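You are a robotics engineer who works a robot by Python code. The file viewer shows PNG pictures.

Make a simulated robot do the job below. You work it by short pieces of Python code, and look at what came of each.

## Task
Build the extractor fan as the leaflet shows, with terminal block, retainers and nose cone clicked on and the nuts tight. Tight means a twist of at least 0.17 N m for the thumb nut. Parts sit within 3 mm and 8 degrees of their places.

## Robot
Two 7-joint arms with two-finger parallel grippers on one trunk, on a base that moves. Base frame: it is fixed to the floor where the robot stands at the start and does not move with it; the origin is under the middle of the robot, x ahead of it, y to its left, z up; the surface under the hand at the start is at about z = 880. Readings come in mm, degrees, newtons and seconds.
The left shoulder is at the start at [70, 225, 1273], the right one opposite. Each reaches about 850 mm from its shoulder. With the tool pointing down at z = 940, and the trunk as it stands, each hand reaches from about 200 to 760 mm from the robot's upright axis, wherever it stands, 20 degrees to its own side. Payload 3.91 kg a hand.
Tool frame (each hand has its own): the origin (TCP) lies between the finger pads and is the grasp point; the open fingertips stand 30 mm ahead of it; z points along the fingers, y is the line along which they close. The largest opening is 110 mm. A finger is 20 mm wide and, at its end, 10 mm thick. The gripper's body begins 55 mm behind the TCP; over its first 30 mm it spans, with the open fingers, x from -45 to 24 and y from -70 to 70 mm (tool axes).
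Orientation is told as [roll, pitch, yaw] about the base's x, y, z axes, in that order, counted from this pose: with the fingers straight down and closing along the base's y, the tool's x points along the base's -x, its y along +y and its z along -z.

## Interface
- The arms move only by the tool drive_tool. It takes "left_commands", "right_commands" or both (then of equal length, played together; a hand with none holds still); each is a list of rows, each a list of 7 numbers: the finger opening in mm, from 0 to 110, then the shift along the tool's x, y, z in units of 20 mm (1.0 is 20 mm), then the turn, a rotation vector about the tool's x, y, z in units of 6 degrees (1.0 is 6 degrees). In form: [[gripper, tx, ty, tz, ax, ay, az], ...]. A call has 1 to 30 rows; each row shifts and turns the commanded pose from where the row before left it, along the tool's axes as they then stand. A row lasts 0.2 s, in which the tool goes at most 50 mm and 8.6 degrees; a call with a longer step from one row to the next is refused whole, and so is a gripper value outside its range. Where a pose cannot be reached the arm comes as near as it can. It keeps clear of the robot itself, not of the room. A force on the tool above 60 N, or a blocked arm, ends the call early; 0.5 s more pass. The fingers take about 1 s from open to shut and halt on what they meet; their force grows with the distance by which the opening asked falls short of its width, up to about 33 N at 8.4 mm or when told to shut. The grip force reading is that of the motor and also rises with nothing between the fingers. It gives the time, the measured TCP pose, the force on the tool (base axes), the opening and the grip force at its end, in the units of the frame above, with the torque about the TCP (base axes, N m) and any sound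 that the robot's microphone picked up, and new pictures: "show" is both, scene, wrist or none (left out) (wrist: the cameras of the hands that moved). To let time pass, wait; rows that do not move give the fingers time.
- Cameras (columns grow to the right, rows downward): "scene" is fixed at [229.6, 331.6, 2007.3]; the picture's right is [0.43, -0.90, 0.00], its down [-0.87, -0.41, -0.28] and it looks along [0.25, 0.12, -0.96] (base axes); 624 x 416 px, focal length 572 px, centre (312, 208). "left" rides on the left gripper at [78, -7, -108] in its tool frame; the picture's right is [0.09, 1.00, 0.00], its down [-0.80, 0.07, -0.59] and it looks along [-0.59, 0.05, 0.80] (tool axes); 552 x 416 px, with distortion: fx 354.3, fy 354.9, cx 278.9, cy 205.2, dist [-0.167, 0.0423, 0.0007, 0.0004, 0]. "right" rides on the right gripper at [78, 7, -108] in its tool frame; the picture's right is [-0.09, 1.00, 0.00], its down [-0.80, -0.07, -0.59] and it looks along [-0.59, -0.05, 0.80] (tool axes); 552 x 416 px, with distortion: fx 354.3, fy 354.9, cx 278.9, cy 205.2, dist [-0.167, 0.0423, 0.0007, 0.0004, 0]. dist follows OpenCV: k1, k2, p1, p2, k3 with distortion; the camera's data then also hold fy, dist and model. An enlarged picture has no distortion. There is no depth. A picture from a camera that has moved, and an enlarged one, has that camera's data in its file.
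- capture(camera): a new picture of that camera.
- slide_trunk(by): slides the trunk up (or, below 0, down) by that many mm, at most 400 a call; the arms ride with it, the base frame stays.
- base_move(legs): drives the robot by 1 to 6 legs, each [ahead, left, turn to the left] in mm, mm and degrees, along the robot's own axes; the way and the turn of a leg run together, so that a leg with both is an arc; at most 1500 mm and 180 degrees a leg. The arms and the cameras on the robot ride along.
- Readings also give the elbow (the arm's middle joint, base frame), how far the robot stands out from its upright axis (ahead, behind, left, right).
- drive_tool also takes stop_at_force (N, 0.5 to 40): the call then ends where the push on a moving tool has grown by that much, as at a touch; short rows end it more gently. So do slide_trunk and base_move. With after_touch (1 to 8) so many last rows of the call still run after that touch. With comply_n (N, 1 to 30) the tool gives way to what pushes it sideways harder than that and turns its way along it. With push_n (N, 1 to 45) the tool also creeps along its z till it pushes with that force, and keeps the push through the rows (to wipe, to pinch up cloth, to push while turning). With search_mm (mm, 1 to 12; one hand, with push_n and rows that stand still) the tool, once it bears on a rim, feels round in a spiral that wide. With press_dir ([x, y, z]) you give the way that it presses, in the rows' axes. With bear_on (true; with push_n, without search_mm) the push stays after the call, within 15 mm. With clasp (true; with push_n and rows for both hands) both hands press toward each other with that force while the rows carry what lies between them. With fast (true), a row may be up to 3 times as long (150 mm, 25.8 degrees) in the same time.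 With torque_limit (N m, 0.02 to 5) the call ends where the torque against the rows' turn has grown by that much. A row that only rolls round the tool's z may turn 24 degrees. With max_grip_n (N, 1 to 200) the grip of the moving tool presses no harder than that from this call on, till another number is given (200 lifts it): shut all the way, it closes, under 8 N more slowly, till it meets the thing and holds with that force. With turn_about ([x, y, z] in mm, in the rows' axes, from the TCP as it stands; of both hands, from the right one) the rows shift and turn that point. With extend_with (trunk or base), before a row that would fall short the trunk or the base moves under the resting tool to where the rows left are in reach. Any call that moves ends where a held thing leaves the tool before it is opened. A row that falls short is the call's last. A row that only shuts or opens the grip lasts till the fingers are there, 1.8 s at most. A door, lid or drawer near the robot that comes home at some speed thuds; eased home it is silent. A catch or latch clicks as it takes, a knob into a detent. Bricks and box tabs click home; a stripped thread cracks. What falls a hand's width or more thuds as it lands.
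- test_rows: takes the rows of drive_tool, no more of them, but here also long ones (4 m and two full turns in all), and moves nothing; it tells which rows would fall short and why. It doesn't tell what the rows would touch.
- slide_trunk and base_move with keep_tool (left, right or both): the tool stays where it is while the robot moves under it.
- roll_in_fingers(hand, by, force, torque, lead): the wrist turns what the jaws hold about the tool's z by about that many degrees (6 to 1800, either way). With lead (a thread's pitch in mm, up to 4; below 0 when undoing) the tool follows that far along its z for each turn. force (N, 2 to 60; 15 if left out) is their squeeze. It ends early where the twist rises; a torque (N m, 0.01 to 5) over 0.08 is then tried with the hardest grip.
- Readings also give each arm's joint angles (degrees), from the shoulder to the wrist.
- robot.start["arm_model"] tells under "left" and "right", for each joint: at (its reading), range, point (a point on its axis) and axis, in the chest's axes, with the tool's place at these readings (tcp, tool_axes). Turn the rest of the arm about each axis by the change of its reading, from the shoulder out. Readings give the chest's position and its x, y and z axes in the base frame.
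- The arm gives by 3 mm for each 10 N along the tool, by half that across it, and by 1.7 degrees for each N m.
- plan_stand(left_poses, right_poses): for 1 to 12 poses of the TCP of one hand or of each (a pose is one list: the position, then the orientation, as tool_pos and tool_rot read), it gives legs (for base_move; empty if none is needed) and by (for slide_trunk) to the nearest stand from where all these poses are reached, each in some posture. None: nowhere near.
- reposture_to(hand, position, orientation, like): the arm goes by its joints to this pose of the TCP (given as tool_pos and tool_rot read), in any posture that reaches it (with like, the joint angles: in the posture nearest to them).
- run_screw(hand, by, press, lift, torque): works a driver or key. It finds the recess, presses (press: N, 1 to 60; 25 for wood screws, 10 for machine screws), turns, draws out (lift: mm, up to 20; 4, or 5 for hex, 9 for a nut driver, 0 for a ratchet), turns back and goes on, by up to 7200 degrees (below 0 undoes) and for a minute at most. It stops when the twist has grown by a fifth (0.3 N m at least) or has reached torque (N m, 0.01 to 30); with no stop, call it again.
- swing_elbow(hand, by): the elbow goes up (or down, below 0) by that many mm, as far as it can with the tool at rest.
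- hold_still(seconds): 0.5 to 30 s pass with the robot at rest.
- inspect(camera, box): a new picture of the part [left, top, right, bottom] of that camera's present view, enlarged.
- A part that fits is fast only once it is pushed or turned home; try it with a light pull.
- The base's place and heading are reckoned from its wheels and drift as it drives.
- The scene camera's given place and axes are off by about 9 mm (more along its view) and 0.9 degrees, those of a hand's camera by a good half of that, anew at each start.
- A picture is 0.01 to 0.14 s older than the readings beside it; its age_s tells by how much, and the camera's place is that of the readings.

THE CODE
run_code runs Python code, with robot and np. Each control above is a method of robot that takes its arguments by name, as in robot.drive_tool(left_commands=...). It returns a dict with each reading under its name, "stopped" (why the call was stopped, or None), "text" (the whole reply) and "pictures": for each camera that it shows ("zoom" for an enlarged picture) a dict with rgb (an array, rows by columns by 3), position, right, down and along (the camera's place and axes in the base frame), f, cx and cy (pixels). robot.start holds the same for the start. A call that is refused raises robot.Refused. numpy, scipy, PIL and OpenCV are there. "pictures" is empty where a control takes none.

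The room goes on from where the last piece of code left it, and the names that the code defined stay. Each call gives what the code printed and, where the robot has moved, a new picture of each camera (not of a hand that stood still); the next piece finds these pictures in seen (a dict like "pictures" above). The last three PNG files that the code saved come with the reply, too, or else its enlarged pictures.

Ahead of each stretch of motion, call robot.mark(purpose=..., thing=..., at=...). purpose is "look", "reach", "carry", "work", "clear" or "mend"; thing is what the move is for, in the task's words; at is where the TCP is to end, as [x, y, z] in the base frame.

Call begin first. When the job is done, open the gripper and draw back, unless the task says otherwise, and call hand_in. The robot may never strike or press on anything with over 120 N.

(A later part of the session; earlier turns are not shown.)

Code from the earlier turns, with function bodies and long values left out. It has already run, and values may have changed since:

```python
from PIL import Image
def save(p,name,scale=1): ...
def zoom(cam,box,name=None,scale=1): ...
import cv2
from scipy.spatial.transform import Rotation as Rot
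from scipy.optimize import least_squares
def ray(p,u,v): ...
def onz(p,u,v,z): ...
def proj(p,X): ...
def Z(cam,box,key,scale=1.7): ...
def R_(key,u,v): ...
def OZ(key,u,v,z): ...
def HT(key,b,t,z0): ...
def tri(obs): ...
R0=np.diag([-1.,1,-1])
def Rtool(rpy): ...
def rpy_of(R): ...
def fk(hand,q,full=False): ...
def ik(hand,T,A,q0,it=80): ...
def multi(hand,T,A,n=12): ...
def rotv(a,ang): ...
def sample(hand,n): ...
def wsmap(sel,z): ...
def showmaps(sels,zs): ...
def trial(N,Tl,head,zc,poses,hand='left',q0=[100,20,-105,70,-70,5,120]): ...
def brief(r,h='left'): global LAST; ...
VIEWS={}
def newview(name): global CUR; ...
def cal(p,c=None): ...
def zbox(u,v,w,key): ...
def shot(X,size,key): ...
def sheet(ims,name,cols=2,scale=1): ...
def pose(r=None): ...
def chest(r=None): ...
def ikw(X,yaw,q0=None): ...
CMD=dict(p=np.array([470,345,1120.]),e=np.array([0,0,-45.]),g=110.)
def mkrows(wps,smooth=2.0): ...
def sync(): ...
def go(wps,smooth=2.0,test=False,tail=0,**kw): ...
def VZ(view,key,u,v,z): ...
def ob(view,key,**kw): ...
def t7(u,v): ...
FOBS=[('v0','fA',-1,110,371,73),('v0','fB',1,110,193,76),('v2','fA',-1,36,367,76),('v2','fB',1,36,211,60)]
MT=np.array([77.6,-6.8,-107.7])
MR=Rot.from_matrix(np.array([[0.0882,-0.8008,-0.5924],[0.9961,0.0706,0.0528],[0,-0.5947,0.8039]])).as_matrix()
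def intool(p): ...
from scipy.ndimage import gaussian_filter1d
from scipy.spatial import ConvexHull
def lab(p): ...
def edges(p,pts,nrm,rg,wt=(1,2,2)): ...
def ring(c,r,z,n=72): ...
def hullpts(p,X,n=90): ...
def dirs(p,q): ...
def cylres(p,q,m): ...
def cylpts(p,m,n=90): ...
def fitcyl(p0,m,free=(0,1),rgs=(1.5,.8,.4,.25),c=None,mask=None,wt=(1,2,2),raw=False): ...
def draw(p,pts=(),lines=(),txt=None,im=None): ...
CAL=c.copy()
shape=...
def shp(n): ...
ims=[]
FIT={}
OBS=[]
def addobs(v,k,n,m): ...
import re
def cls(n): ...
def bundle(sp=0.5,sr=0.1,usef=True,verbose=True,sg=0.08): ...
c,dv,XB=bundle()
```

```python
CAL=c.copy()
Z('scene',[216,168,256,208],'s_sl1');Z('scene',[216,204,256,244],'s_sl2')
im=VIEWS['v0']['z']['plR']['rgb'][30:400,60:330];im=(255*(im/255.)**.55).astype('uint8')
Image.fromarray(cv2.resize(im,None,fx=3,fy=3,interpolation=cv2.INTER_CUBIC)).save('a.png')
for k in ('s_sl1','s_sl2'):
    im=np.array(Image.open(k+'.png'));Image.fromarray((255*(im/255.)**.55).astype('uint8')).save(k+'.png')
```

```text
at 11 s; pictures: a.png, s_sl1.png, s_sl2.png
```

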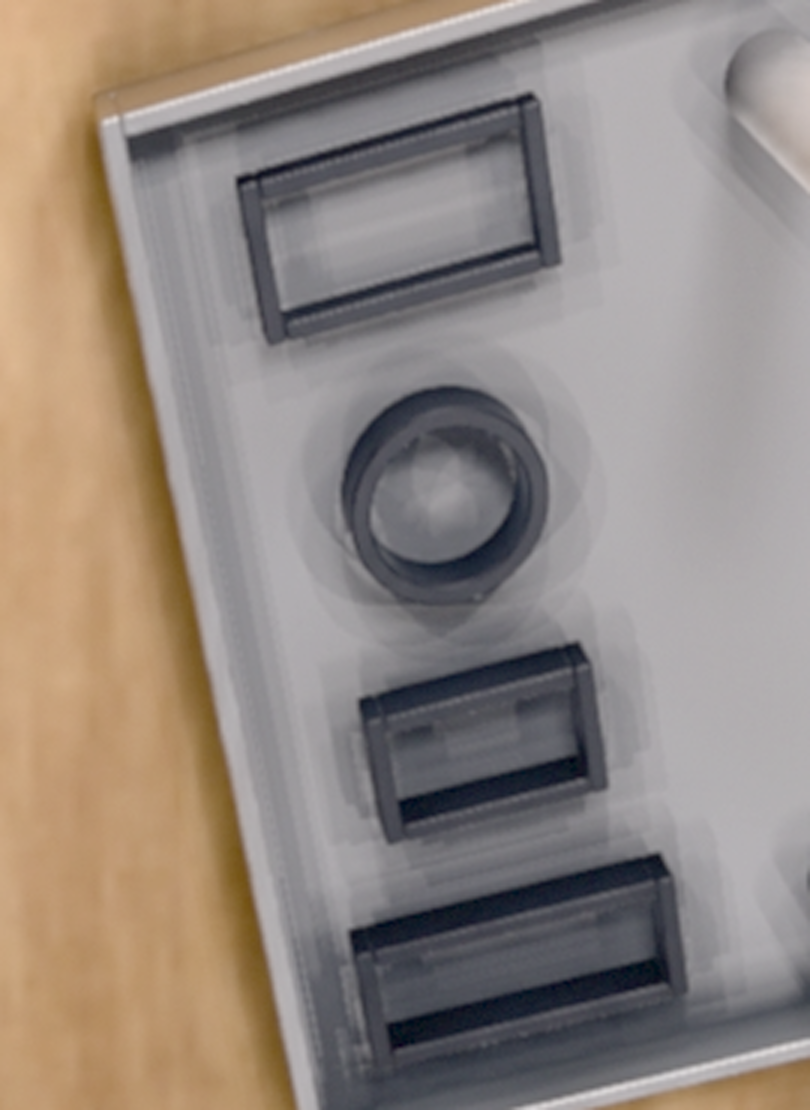

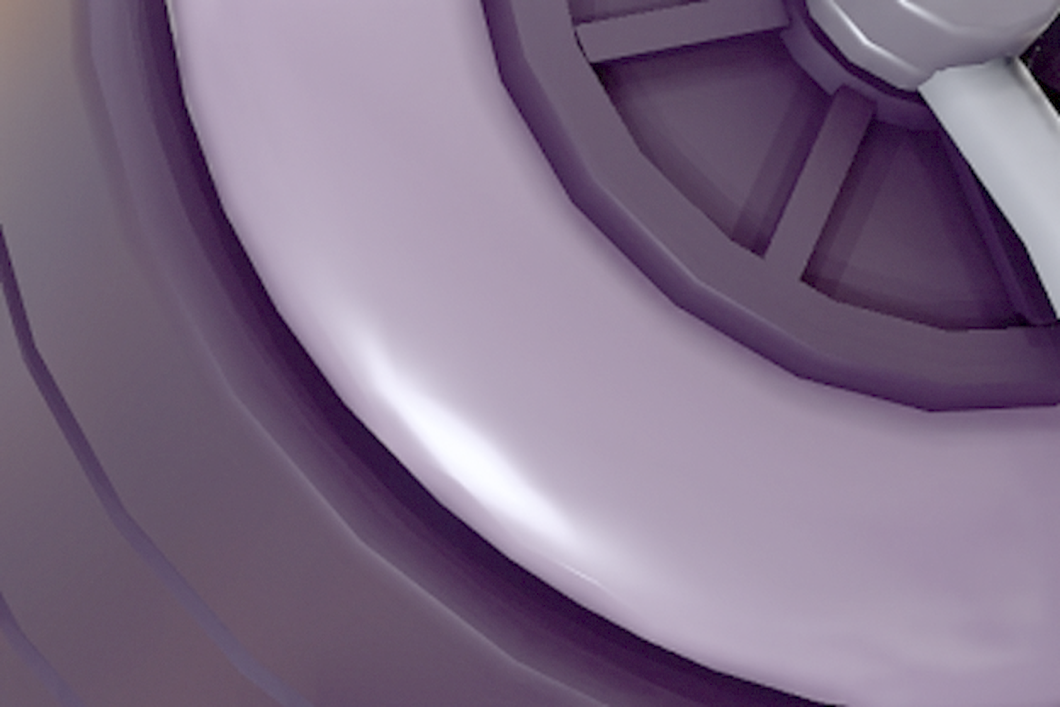

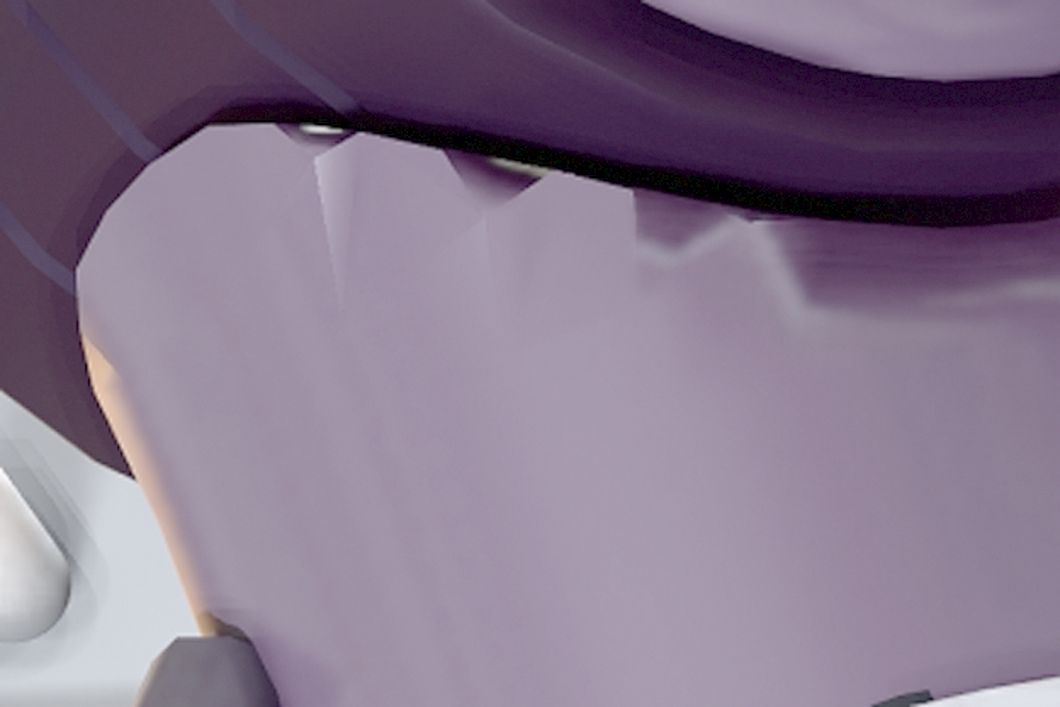

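```python
def HV(p,b,t,z0):
    B=onz(p,*b,z0);o,d=ray(p,*t);s=((B-o)[:2]@d[:2])/(d[:2]@d[:2]);return (o+s*d)[2]-z0
p=cal(VIEWS['v0']['z']['plR'],CAL+dv['v0']);g=lambda u,v:((u+.5)/3-.5+60,(v+.5)/3-.5+30)
print('orange',HV(p,g(410,280),g(411,290),884),'yellow',HV(p,g(440,386),g(444,408),884),'blue',HV(p,g(490,780),g(495,800),884),'green',HV(p,g(520,992),g(526,1018),884))
print('slot',onz(p,*g(400,223),890),onz(p,*g(447,505),894),onz(p,*g(487,752),894),onz(p,*g(521,972),894))
def boxc(m):
    x,y,yaw,L,W,zb,zt=m;c,s=np.cos(np.radians(yaw)),np.sin(np.radians(yaw))
    return np.array([[x+a*L/2*c-b*W/2*s,y+a*L/2*s+b*W/2*c,z] for z in (zb,zt) for a,b in ((1,1),(1,-1),(-1,-1),(-1,1))])
def hullres(p,X,q):
    U=proj(p,X);eq=ConvexHull(U).equations;k=p['f']/((X.mean(0)-p['position'])@p['along'])
    return (q@eq[:,:2].T+eq[:,2]).max(1)/k
def fitbox(p0,m,free=(0,1,2),rgs=(2,1,.5,.3),c=None,mask=None,raw=False,wt=(1,2,2)):
    p=p0 if raw else cal(p0,c);p['_lab']=lab(p0);m=np.array(m,float);free=list(free)
    k=p['f']/((boxc(m).mean(0)-p['position'])@p['along'])
    for rg in rgs:
        pts,nr=hullpts(p,boxc(m),120);q,ok=edges(p,pts,nr,max(2,rg*k),wt)
        if mask is not None: ok&=mask(pts)
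        q=q[ok]
        def F(x):
            mm=m.copy();mm[free]=x;return np.r_[hullres(p,boxc(mm),q),(x-m[free])*0.02]
        m[free]=least_squares(F,m[free],loss='cauchy',f_scale=rg/5,diff_step=1e-6).x
    e=hullres(p,boxc(m),q);inl=np.abs(e)<.15
    return m,q[inl],(round(float(inl.sum()/120),2),round(float(np.sqrt((e[inl]**2).mean())),3))
ims=[];BOX={}
for n,m0 in dict(orange=[515.7,276.6,-100.2,35,14,884,908],grey=[612,264,-51,62,13,884,924],green=[675,201,25,44,12,884,918]).items():
    for v in ('v1','v2'):
        if n not in VIEWS[v]['z']: continue
        p=VIEWS[v]['z'][n];m,q,st=fitbox(p,m0,free=(0,1,2,3,4,6),c=CAL+dv[v],rgs=(4,2,1,.5,.3));print(n,v,m.round(2),st);BOX[n]=m
        b=proj(cal(p,CAL+dv[v]),boxc(m));ims.append(draw(p,q,[b[:4],b[4:]],n+v))
sheet(ims,'a.png',3)
```

```text
orange 4.198540426438399 yellow 9.193225623589 blue 7.604709792869016 green 9.21300832383281
slot [423.90513881 595.40476656 890.        ] [459.58349014 614.57907455 894.        ] [494.50320988 633.60572841 894.        ] [528.2909981  651.72669309 894.        ]
orange v1 [ 515.74  276.59 -100.08   35.43   15.41  884.    907.84] (0.99, 0.03)
orange v2 [ 515.62  276.88 -100.08   34.8    15.77  884.    908.73] (0.98, 0.032)
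grey v1 [606.29 268.55 -51.03  58.1    6.12 884.   930.03] (0.72, 0.043)
grey v2 [606.08 265.21 -50.93  63.22  16.12 884.   924.19] (0.61, 0.054)
green v2 [669.49 201.99  21.69  43.43  13.38 884.   919.47] (0.99, 0.046)
at 11 s; pictures: a.png
```

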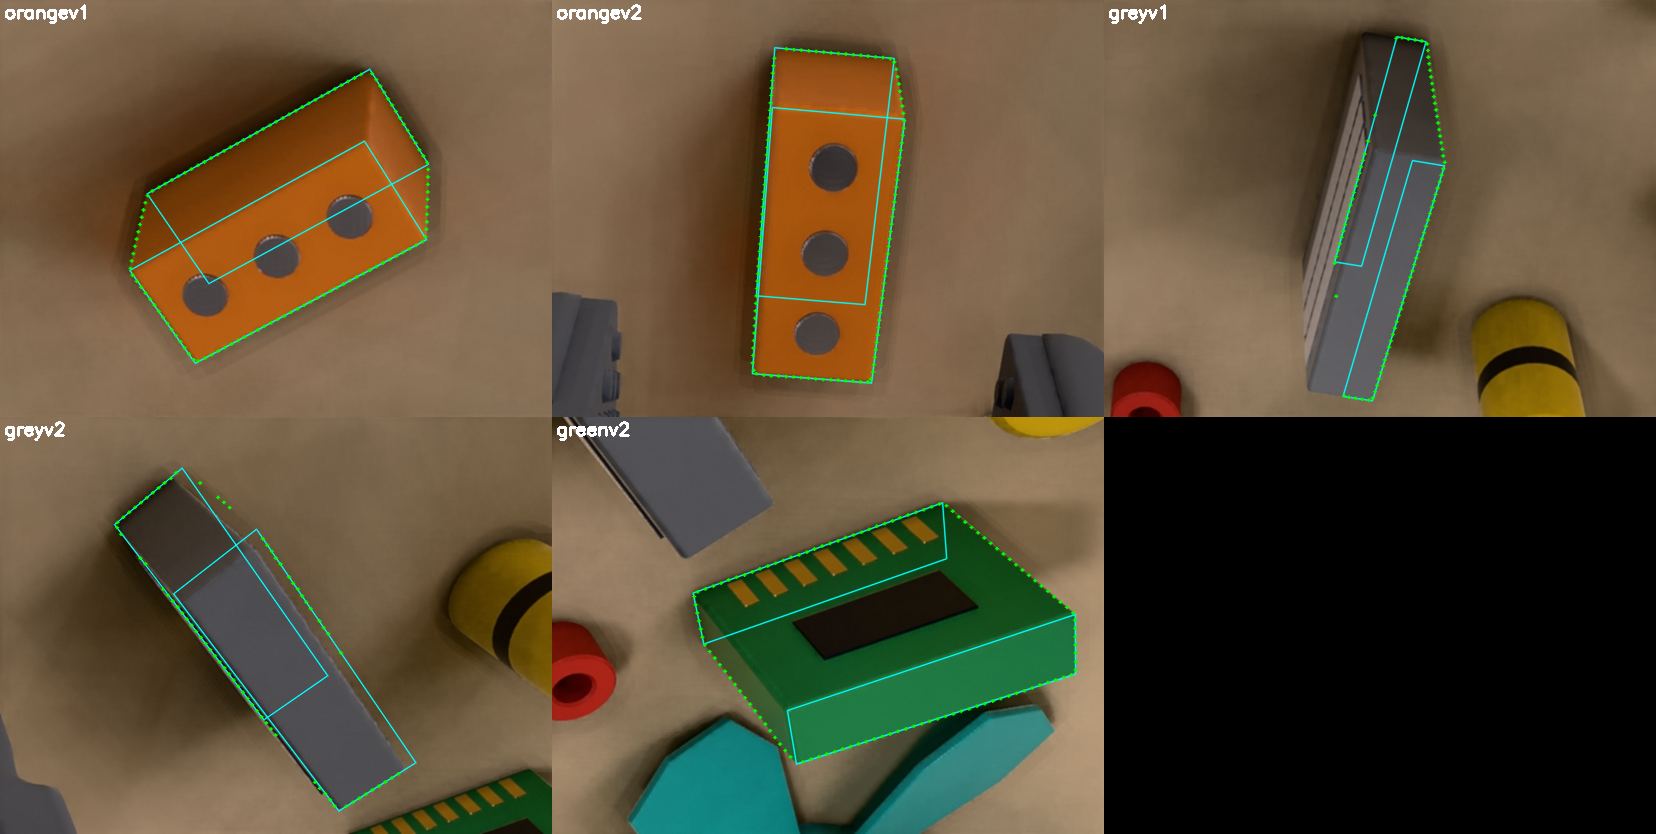

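```python
robot.mark(purpose='reach',thing='terminal block',at=[515.7,276.6,925])
r=go([([515.7,276.6,965],-100.1,30,20),([515.7,276.6,925],None,30,20)])
def grip(w,**kw):
    r=robot.drive_tool(left_commands=[[w,0,0,0,0,0,0]],**kw);CMD['g']=w;brief(r);return r
r=grip(0)
f=newview('v3');T,A=pose()
print(A.T@(f['position']-T))
def camtool(f):
    Rn=np.c_[f['right'],f['down'],f['along']];A=Rn@MR.T;return f['position']-A@MT,rpy_of(A)
print(camtool(f),CMD)
o=[shot([515.7,276.6,900],50,'orange')]+[shot(XB[k],26,k) for k in('sp1','re1','gA','n1','sp2')]
sheet(o,'a.png',3)
```

```text
t 12.5 stop: None | pos [517.3, 274.9, 925.6] rot [-0.2, 0.1, -100.3] F [-0.1, 0.1, -0.4] M [-0.03, -0.01, 0.02] w 30.0 g 0.1 q [84.6, 37.2, -123.1, 101.0, -54.9, -10.9, 43.9] chest [138.4, 47.0, 1390.6]
   >> left joints allow a turn about the tool's z of: [220.0, -140.0]
   meas-cmd [ 1.6 -1.7  0.6]
t 13.5 stop: None | pos [517.4, 275.3, 926.0] rot [-0.2, 0.0, -100.3] F [-0.7, 0.3, 0.9] M [0.01, 0.01, 0.0] w 15.0 g 33.1 q [84.7, 37.3, -123.1, 101.0, -55.0, -10.7, 43.8] chest [138.3, 46.8, 1390.6]
   >> left joints allow a turn about the tool's z of: [220.0, -140.0]
[  77.08237888   -7.97536705 -106.07280701]
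(array([516.15879015, 275.17145923, 924.25905016]), array([-2.24177335e-01,  8.84613106e-02, -1.00278600e+02])) {'p': array([515.7, 276.6, 925. ]), 'e': array([   0. ,    0. , -100.1]), 'g': 0}
at 14 s; pictures: scene, left, a.png
```

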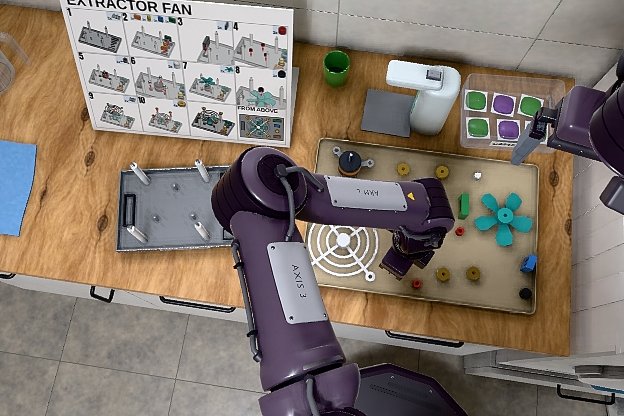

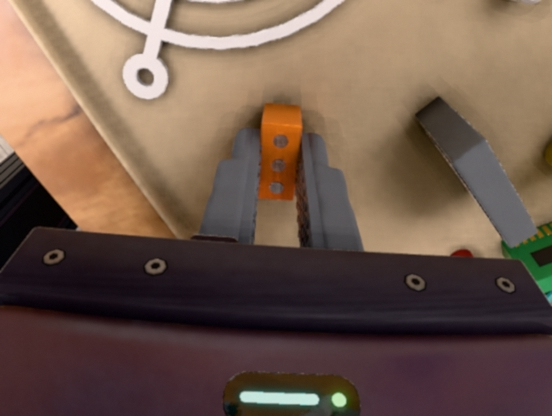

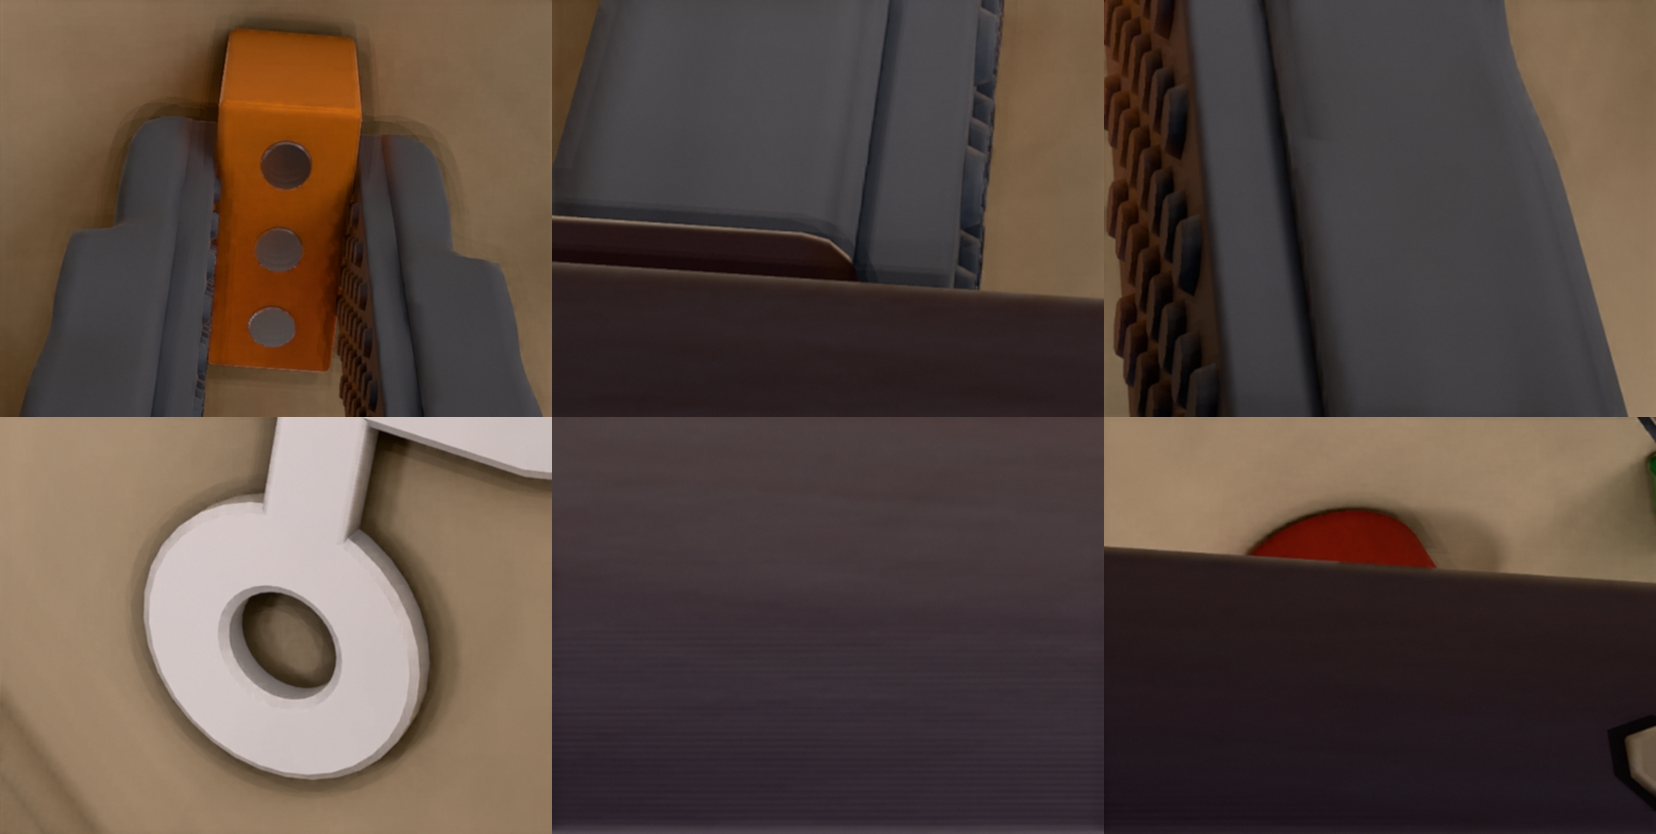

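```python
def inhand(p):
    q=dict(p);q['position']=R0@MT;q['right'],q['down'],q['along']=(R0@MR).T;q['_lab']=lab(p);q=cal(q);return q
V=VIEWS['v3']['z']
m,q,st=fitcyl(V['gA'],[463,313.1,9.7,886.3,888.3],free=(0,1,2),rgs=(2.5,1.2,.5,.3));print(m,st);addobs('v3','gA','gA',m)
def screws(p,px,z):
    h=inhand(p);out=[]
    for u,v in px:
        X=onz(h,u,v,z);m,q,st=fitcyl(h,[X[0],X[1],2.85,z-.25,z+.25],free=(0,1,2),raw=True,rgs=(.8,.4,.25));out.append(np.r_[m[:2],z])
    out=np.array(out);k=np.linalg.norm(XB['o1']-XB['o3'])/np.linalg.norm(out[0]-out[2])
    out=h['position']+(out-h['position'])*k;d=out[2]-out[0]
    return out.mean(0),np.degrees(np.arctan2(d[1],d[0]))
print(screws(V['orange'],[(286,165),(279,249),(271,326)],-17))
for n,(u,v) in dict(o3=(286,165),o2=(279,249),o1=(271,326)).items():
    X=onz(cal(V['orange']),u,v,908.3);m,q,st=fitcyl(V['orange'],[X[0],X[1],2.85,908.05,908.55],free=(0,1,2));print(n,m.round(2),st)
robot.mark(purpose='carry',thing='terminal block',at=[424,595,1000])
r=go([([515.7,276.6,975],None,0,30),([424,595,1000],-61.7,0)])
```

```text
[462.40592144 312.61748389   9.45174044 886.3        888.3       ] (np.float64(0.68), 0.066)
(array([ -0.75133552,  -0.29274679, -16.20746933]), np.float64(0.8523296726124483))
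o3 [517.75 286.94   2.84 908.05 908.55] (np.float64(1.0), 0.02)
o2 [515.96 276.13   2.79 908.05 908.55] (np.float64(0.91), 0.058)
o1 [514.16 265.34   2.82 908.05 908.55] (np.float64(1.0), 0.063)
t 16.2 stop: None | pos [425.4, 595.2, 997.4] rot [0.0, -0.2, -61.7] F [0.7, -0.4, 0.5] M [-0.01, 0.0, -0.02] w 15.0 g 32.6 q [93.9, 88.2, -118.1, 95.9, -65.8, -2.3, 27.9] chest [137.7, 49.1, 1389.8]
   >> left joints allow a turn about the tool's z of: [200.0, -140.0]
   meas-cmd [ 1.4  0.2 -2.6]
at 16 s; pictures: scene, left
```

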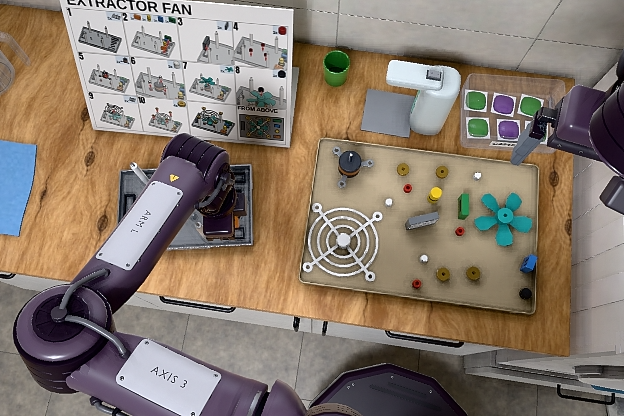

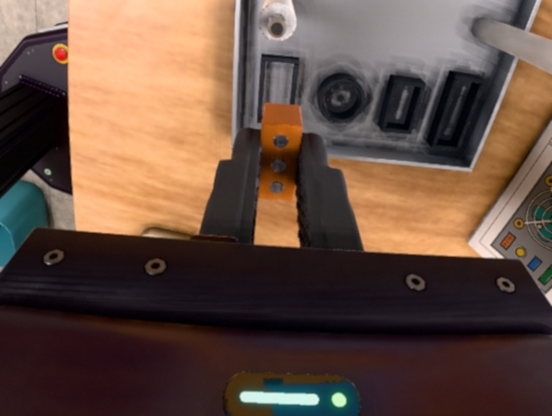

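```python
f=newview('v4');print(camtool(f))
def gam(p,g=.55):
    im=p['rgb'] if isinstance(p,dict) else p
    return (255*(np.asarray(im)/255.)**g).astype('uint8')
o=[zbox(280,88,110,'so'),zbox(342,97,95,'sy'),zbox(403,103,95,'sb'),zbox(456,108,125,'sg'),zbox(278,26,70,'FR'),zbox(281,152,140,'hand')]
sheet([gam(i) for i in o],'a.png',3)
print(screws(o[-1],[proj(inhand(o[-1]),[-.75+d,-.3,-16.2]) for d in(-11,0,11)],-16.2))
```

```text
(array([426.40586759, 593.65835621, 997.13356069]), array([ -0.10367646,  -0.11435684, -61.78252357]))
(array([ -0.53110136,  -0.25608712, -16.57894281]), np.float64(0.656441884698019))
at 16 s; pictures: a.png
```

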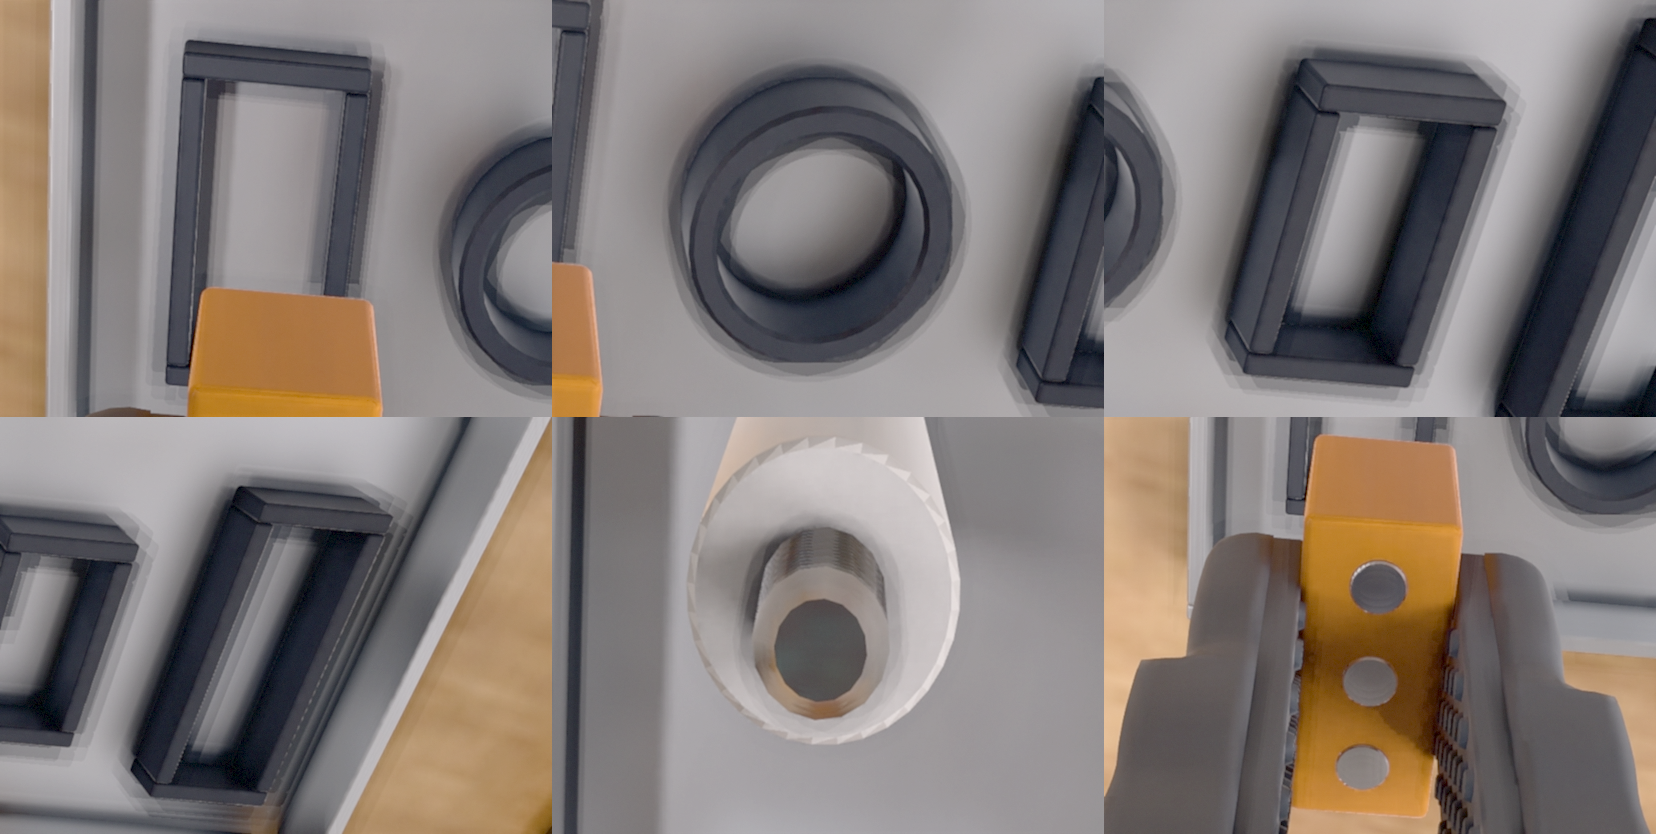

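```python
V=VIEWS['v4']['z'];ims=[];SF={}
ini=dict(so=[423.9,595.4,-61.7,42,22,884,889],sb=[494.5,633.6,-61.7,34,20,884,893],sg=[528.3,651.7,-61.7,50,20,884,893])
for v in('v4','v0'):
  for n,m0 in ini.items():
    p=V[n] if v=='v4' else VIEWS['v0']['z']['plR']
    mask=(lambda q:~((q[:,0]>184)&(q[:,1]>283))) if (v,n)==('v4','so') else None
    m0=SF.get(('v4',n),m0)
    m,q,st=fitbox(p,m0,free=(0,1,2,3,4,6) if v=='v4' else (0,1,2),rgs=(3,1.5,.8,.4,.3),mask=mask);print(v,n,m.round(2),st);SF[v,n]=m
    b=proj(cal(p),boxc(m));ims.append(draw(p,q,[b[:4],b[4:]],n+v,im=gam(p)))
  p=V['sy'] if v=='v4' else VIEWS['v0']['z']['plR']
  m,q,st=fitcyl(p,SF.get(('v4','sy'),[459.6,614.6,14.5,884,893]),free=(0,1,2,4) if v=='v4' else (0,1),rgs=(3,1.5,.8,.4,.3));print(v,'sy',m.round(2),st);SF[v,'sy']=m;ims.append(draw(p,q,im=gam(p)))
sheet(ims,'a.png',3)
```

```text
v4 so [422.45 594.96 -61.64  38.85  20.01 884.   893.82] (0.72, 0.02)
v4 sb [493.18 632.34 -61.71  34.54  21.01 884.   899.13] (0.9, 0.043)
v4 sg [525.57 650.56 -62.32  50.23  20.42 884.   900.3 ] (0.74, 0.07)
v4 sy [458.67 613.73  14.38 884.   901.04] (np.float64(0.49), 0.08)
v0 so [421.45 596.05 -61.73  38.85  20.01 884.   893.82] (0.49, 0.034)
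v0 sb [494.39 633.13 -61.42  34.54  21.01 884.   899.13] (0.62, 0.081)
v0 sg [527.71 650.99 -61.81  50.23  20.42 884.   900.3 ] (0.58, 0.058)
v0 sy [458.7  614.06  14.38 884.   901.04] (np.float64(0.4), 0.071)
at 16 s; pictures: a.png
```

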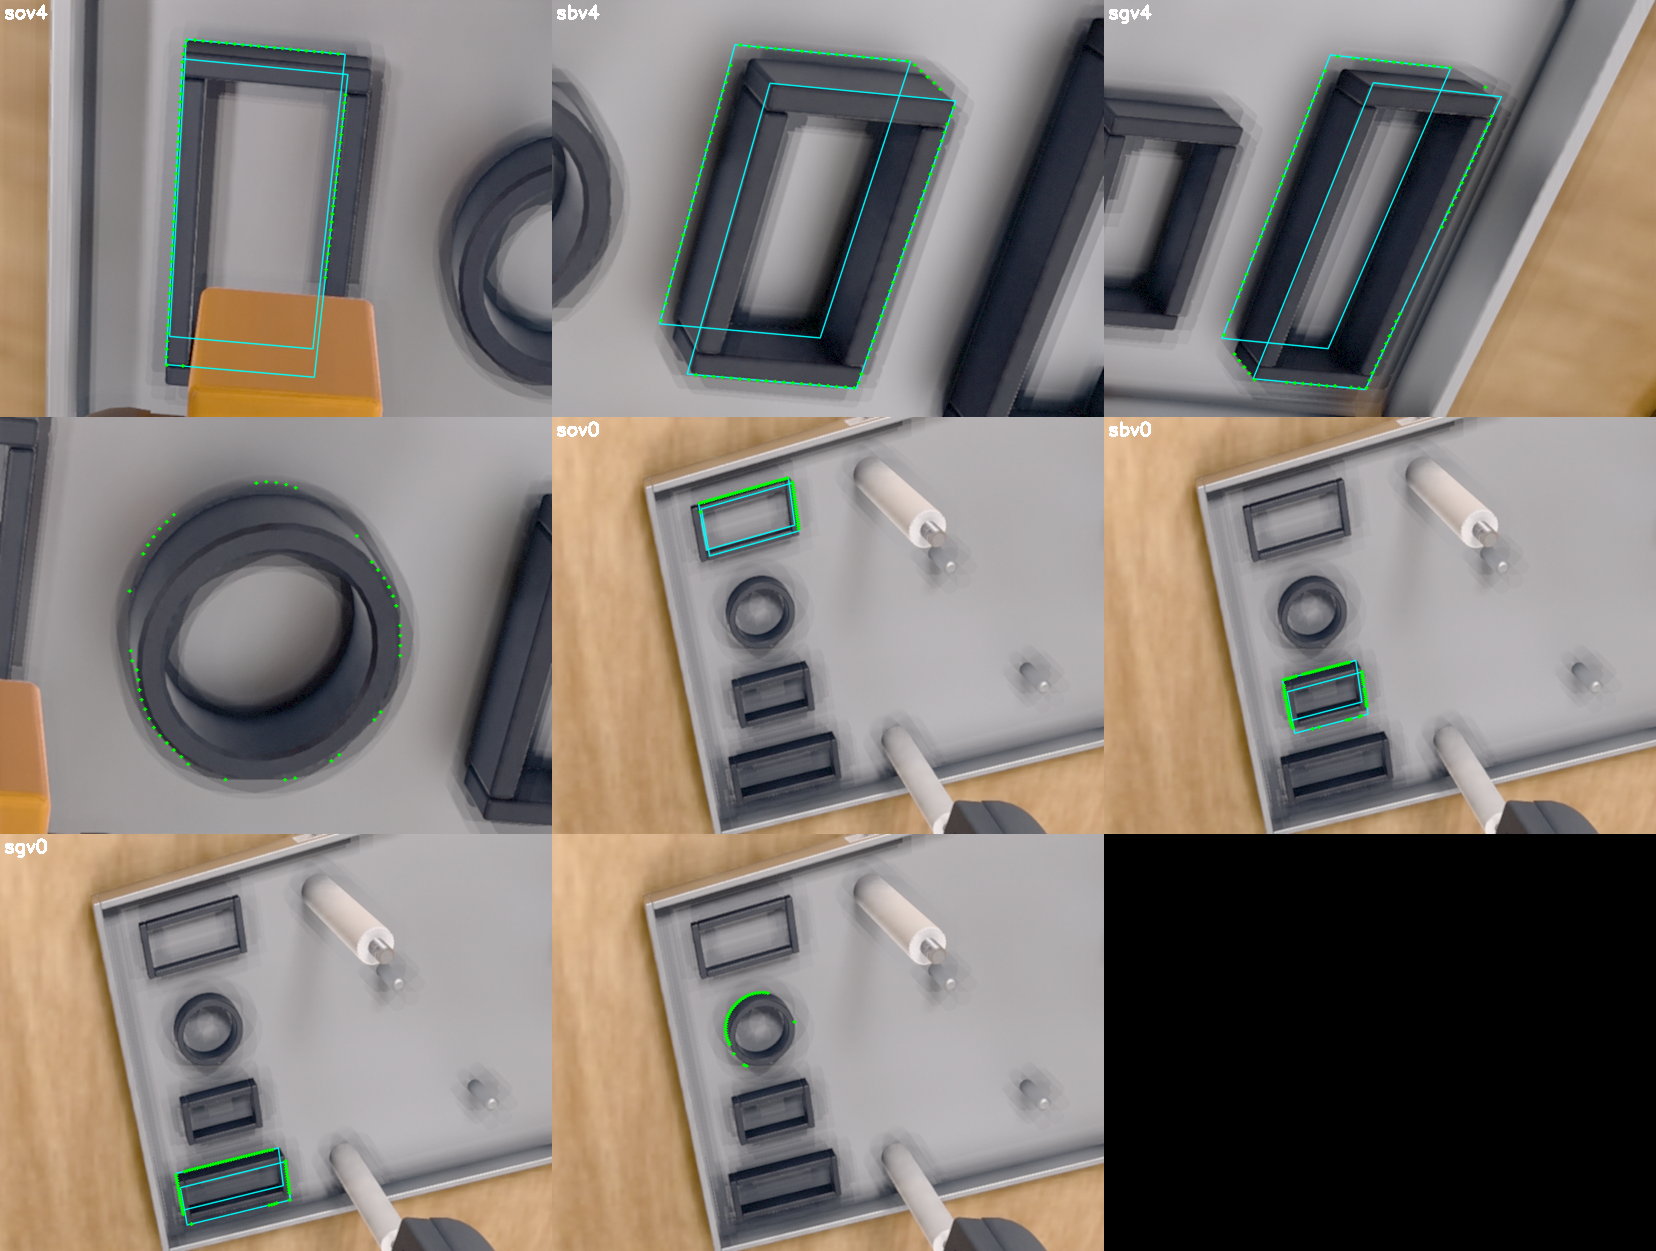

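```python
p0=cal(VIEWS['v0']['z']['plR'],CAL+dv['v0'])
for k,a,b in [('so',(370,70),g(560,263)),('so',(184,55),g(538,104)),('so',(166,384),g(238,186)),('sb',(306,387),g(388,840)),('sb',(401,101),g(607,786)),('sg',(265,388),g(374,1070)),('sg',(392,100),g(688,990)),('FR',(268,235),(385,120))]:
    X,e=tri([ray(cal(V[k]),*a),ray(p0,*b)]);print(k,X.round(1),e)
def HF(p,X):
    "world point -> hand frame of that picture"
    Rn=np.c_[p['right'],p['down'],p['along']];A=Rn@MR.T;return R0@(MT+A.T@(np.asarray(X)-p['position']))
for z in (889,891,893):
    pts=[onz(cal(V['so']),*a,z) for a in [(184,55),(370,70),(166,384),(205,79),(345,93),(190,366)]]
    print(z,[HF(V['so'],x).round(2).tolist() for x in pts])
im=gam(V['so'])[20:400,140:400];Image.fromarray(cv2.resize(im,None,fx=3,fy=3,interpolation=cv2.INTER_CUBIC)).save('a.png')
```

```text
so [423.6 618.7 893.9] [0.39, 0.39]
so [404.  608.  894.5] [0.31, 0.31]
so [424.1 570.6 893.3] [0.44, 0.44]
sb [510.3 622.2 899. ] [0.48, 0.48]
sb [494.1 652.3 898.9] [0.15, 0.15]
sg [548.7 633.2 897.6] [0.13, 0.13]
sg [522.7 676.8 900.5] [0.02, 0.02]
FR [394.6 639.7 992.4] [0.74, 0.74]
889 [[-21.9, -12.68, -108.15], [-22.27, 10.3, -108.1], [21.13, -12.55, -108.23], [-19.34, -9.92, -108.15], [-19.3, 7.55, -108.11], [18.21, -9.41, -108.22]]
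891 [[-22.38, -12.63, -106.14], [-22.74, 10.14, -106.1], [20.26, -12.49, -106.23], [-19.84, -9.89, -106.14], [-19.79, 7.41, -106.11], [17.37, -9.39, -106.22]]
893 [[-22.85, -12.58, -104.14], [-23.21, 9.98, -104.1], [19.4, -12.44, -104.23], [-20.34, -9.87, -104.14], [-20.29, 7.28, -104.11], [16.53, -9.36, -104.21]]
at 16 s; pictures: a.png
```

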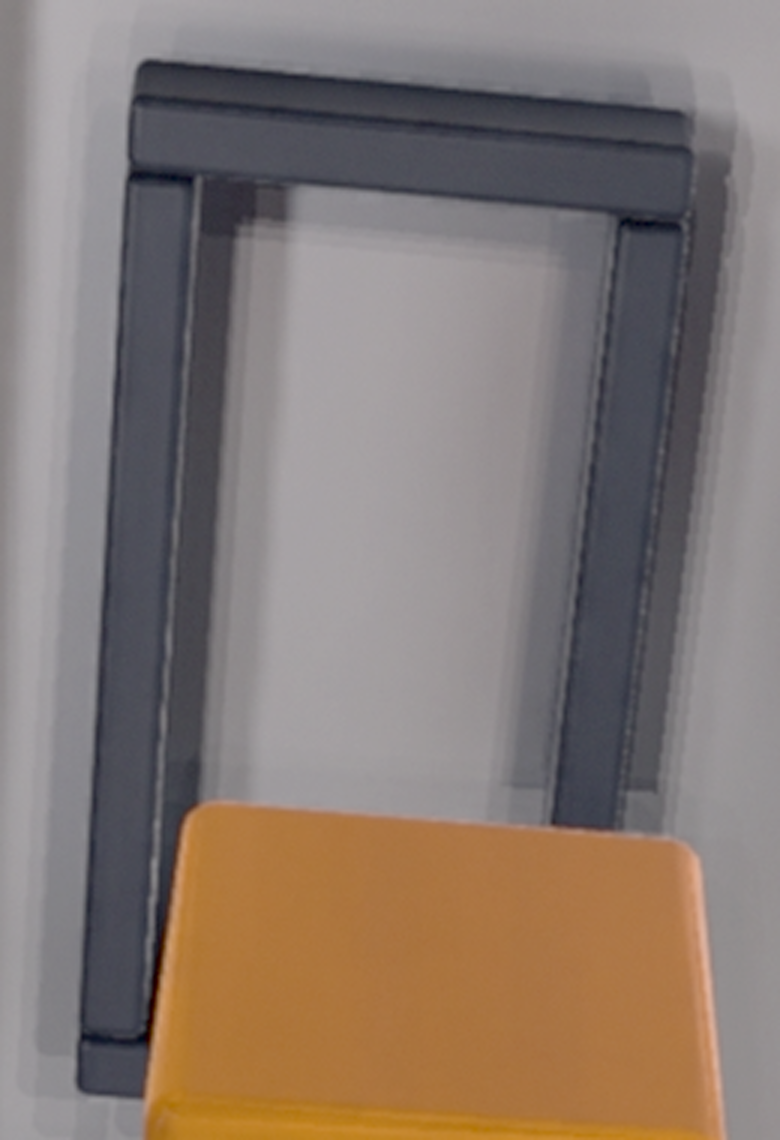

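```python
def Rz(a): return Rot.from_euler('z',a,degrees=True).as_matrix()
def relw(d,dyaw=0,g=None,v=20):
    return (CMD['p']+Rz(CMD['e'][2])@np.array(d,float),CMD['e'][2]+dyaw,g,v)
def est():
    f=robot.capture(camera='left')['pictures']['left'];a,e=camtool(f);T,A=pose();return (a+T)/2,(e+rpy_of(A))/2
print(HV(cal(V['so']),(186,40),(184,53),888))
CMD['p']=np.array([425.9,594.4,997.3])
w=relw([-1.5,-1.1,-59],-0.4)
robot.mark(purpose='carry',thing='terminal block',at=w[0].tolist())
r=go([w])
f=newview('v5');print(camtool(f))
o=[zbox(281,112,110,'so'),zbox(281,152,140,'hand'),zbox(281,150,300,'wide')]
sheet([gam(i) for i in o[:2]],'a.png',2,1.5)
print(screws(o[1],[proj(inhand(o[1]),[-.75+d,-.3,-16.2]) for d in(-11,0,11)],-16.2))
```

```text
6.415780102243275
t 17.5 stop: None | pos [422.7, 596.0, 940.8] rot [0.0, -0.1, -61.8] F [-0.6, 0.2, 0.0] M [0.02, -0.01, 0.02] w 15.0 g 33.6 q [85.8, 82.8, -121.7, 90.6, -54.0, -0.9, 28.4] chest [137.8, 49.2, 1389.8]
   >> left joints allow a turn about the tool's z of: [200.0, -140.0]
   meas-cmd [-1.5  0.8  2.5]
(array([421.64648024, 595.35210286, 939.63380702]), array([ -0.16678396,  -0.11889028, -61.83439793]))
(array([ -0.53766498,  -0.27051572, -16.58898651]), np.float64(0.6970109851195297))
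at 17 s; pictures: scene, left, a.png
```

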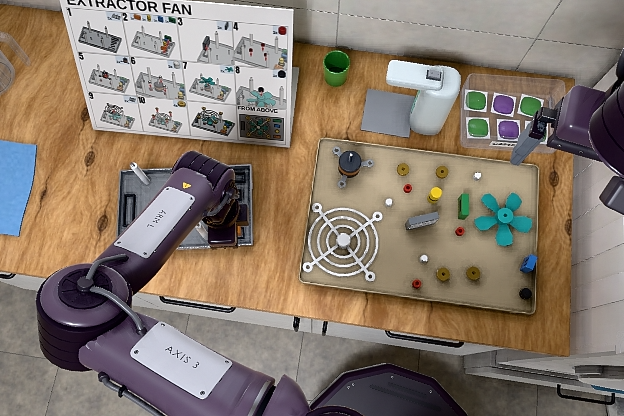

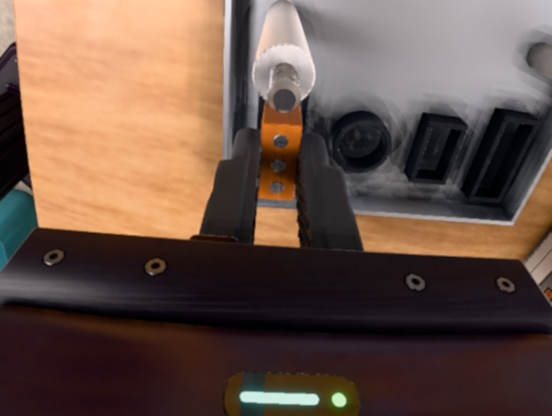

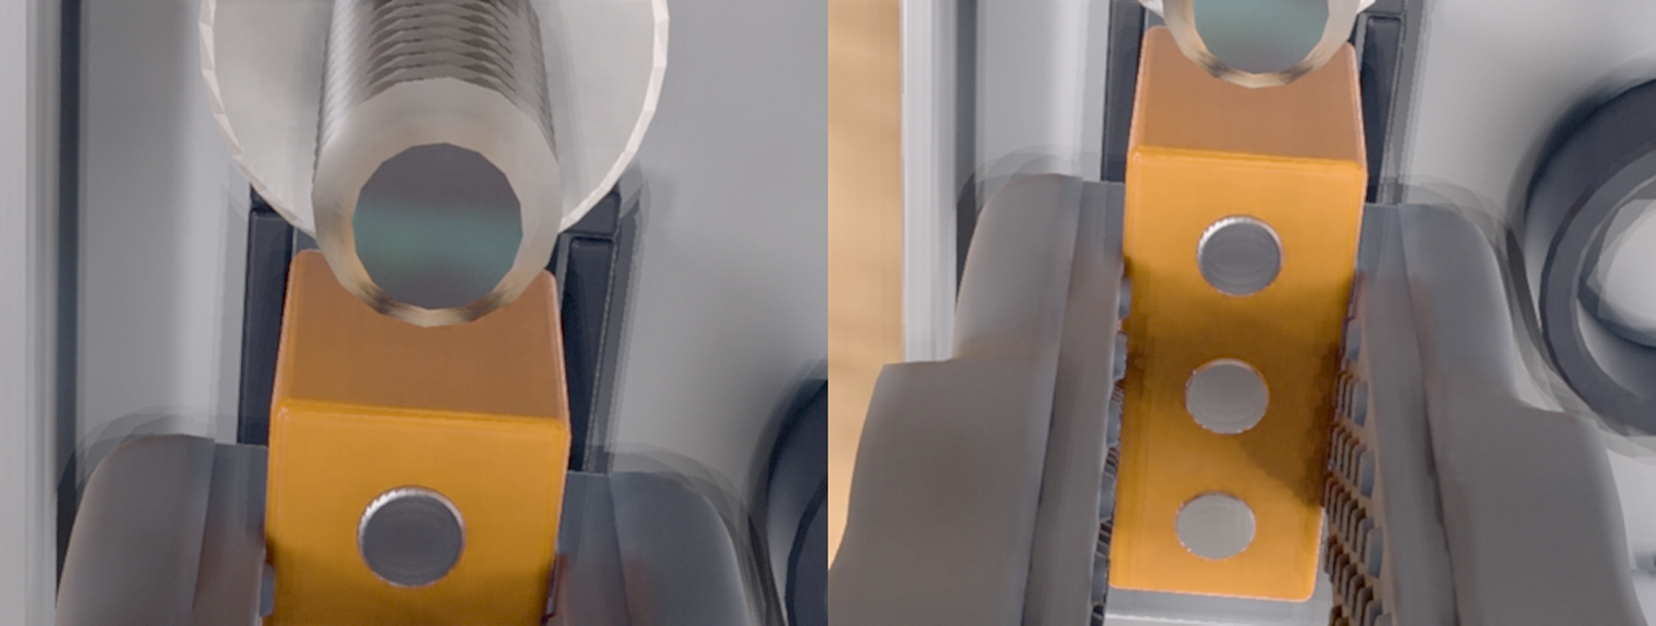

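```python
def crop(p,u,v,r=25,s=6,g_=.55,mark=None):
    M=np.array([[s,0,r*s-u*s],[0,s,r*s-v*s]],float);im=cv2.warpAffine(gam(p,g_),M,(2*r*s,2*r*s),flags=cv2.INTER_CUBIC)
    c=r*s
    for a,b in(((c-14,c),(c-5,c)),((c+5,c),(c+14,c)),((c,c-14),(c,c-5)),((c,c+5),(c,c+14))): cv2.line(im,a,b,(255,255,0),1)
    if mark: cv2.putText(im,mark,(3,14),0,.5,(0,255,0),1)
    return im
def lineint(p,a,b,c,rg=3,t0=.15,t1=.6):
    """refine corner b between edges b-a and b-c"""
    Ls=[]
    for e in (a,c):
        B=np.array(b,float);d=np.array(e,float)-B;n=np.array([d[1],-d[0]])/np.linalg.norm(d)
        pts=B+np.linspace(t0,t1,25)[:,None]*d;q,ok=edges(p,pts,np.tile(n,(25,1)),rg);q=q[ok]
        vx,vy,x0,y0=cv2.fitLine(q.astype('float32'),cv2.DIST_HUBER,0,.01,.01).ravel();Ls.append([vy,-vx,vy*x0-vx*y0])
    Ls=np.array(Ls);return np.linalg.solve(Ls[:,:2],Ls[:,2])
o=[zbox(436,148,110,'sb'),zbox(500,153,140,'sg'),zbox(358,141,100,'sy'),zbox(284,80,110,'FR')]
sheet([gam(i) for i in o],'a.png',2,1.5)
```

```text
at 17 s; pictures: a.png
```

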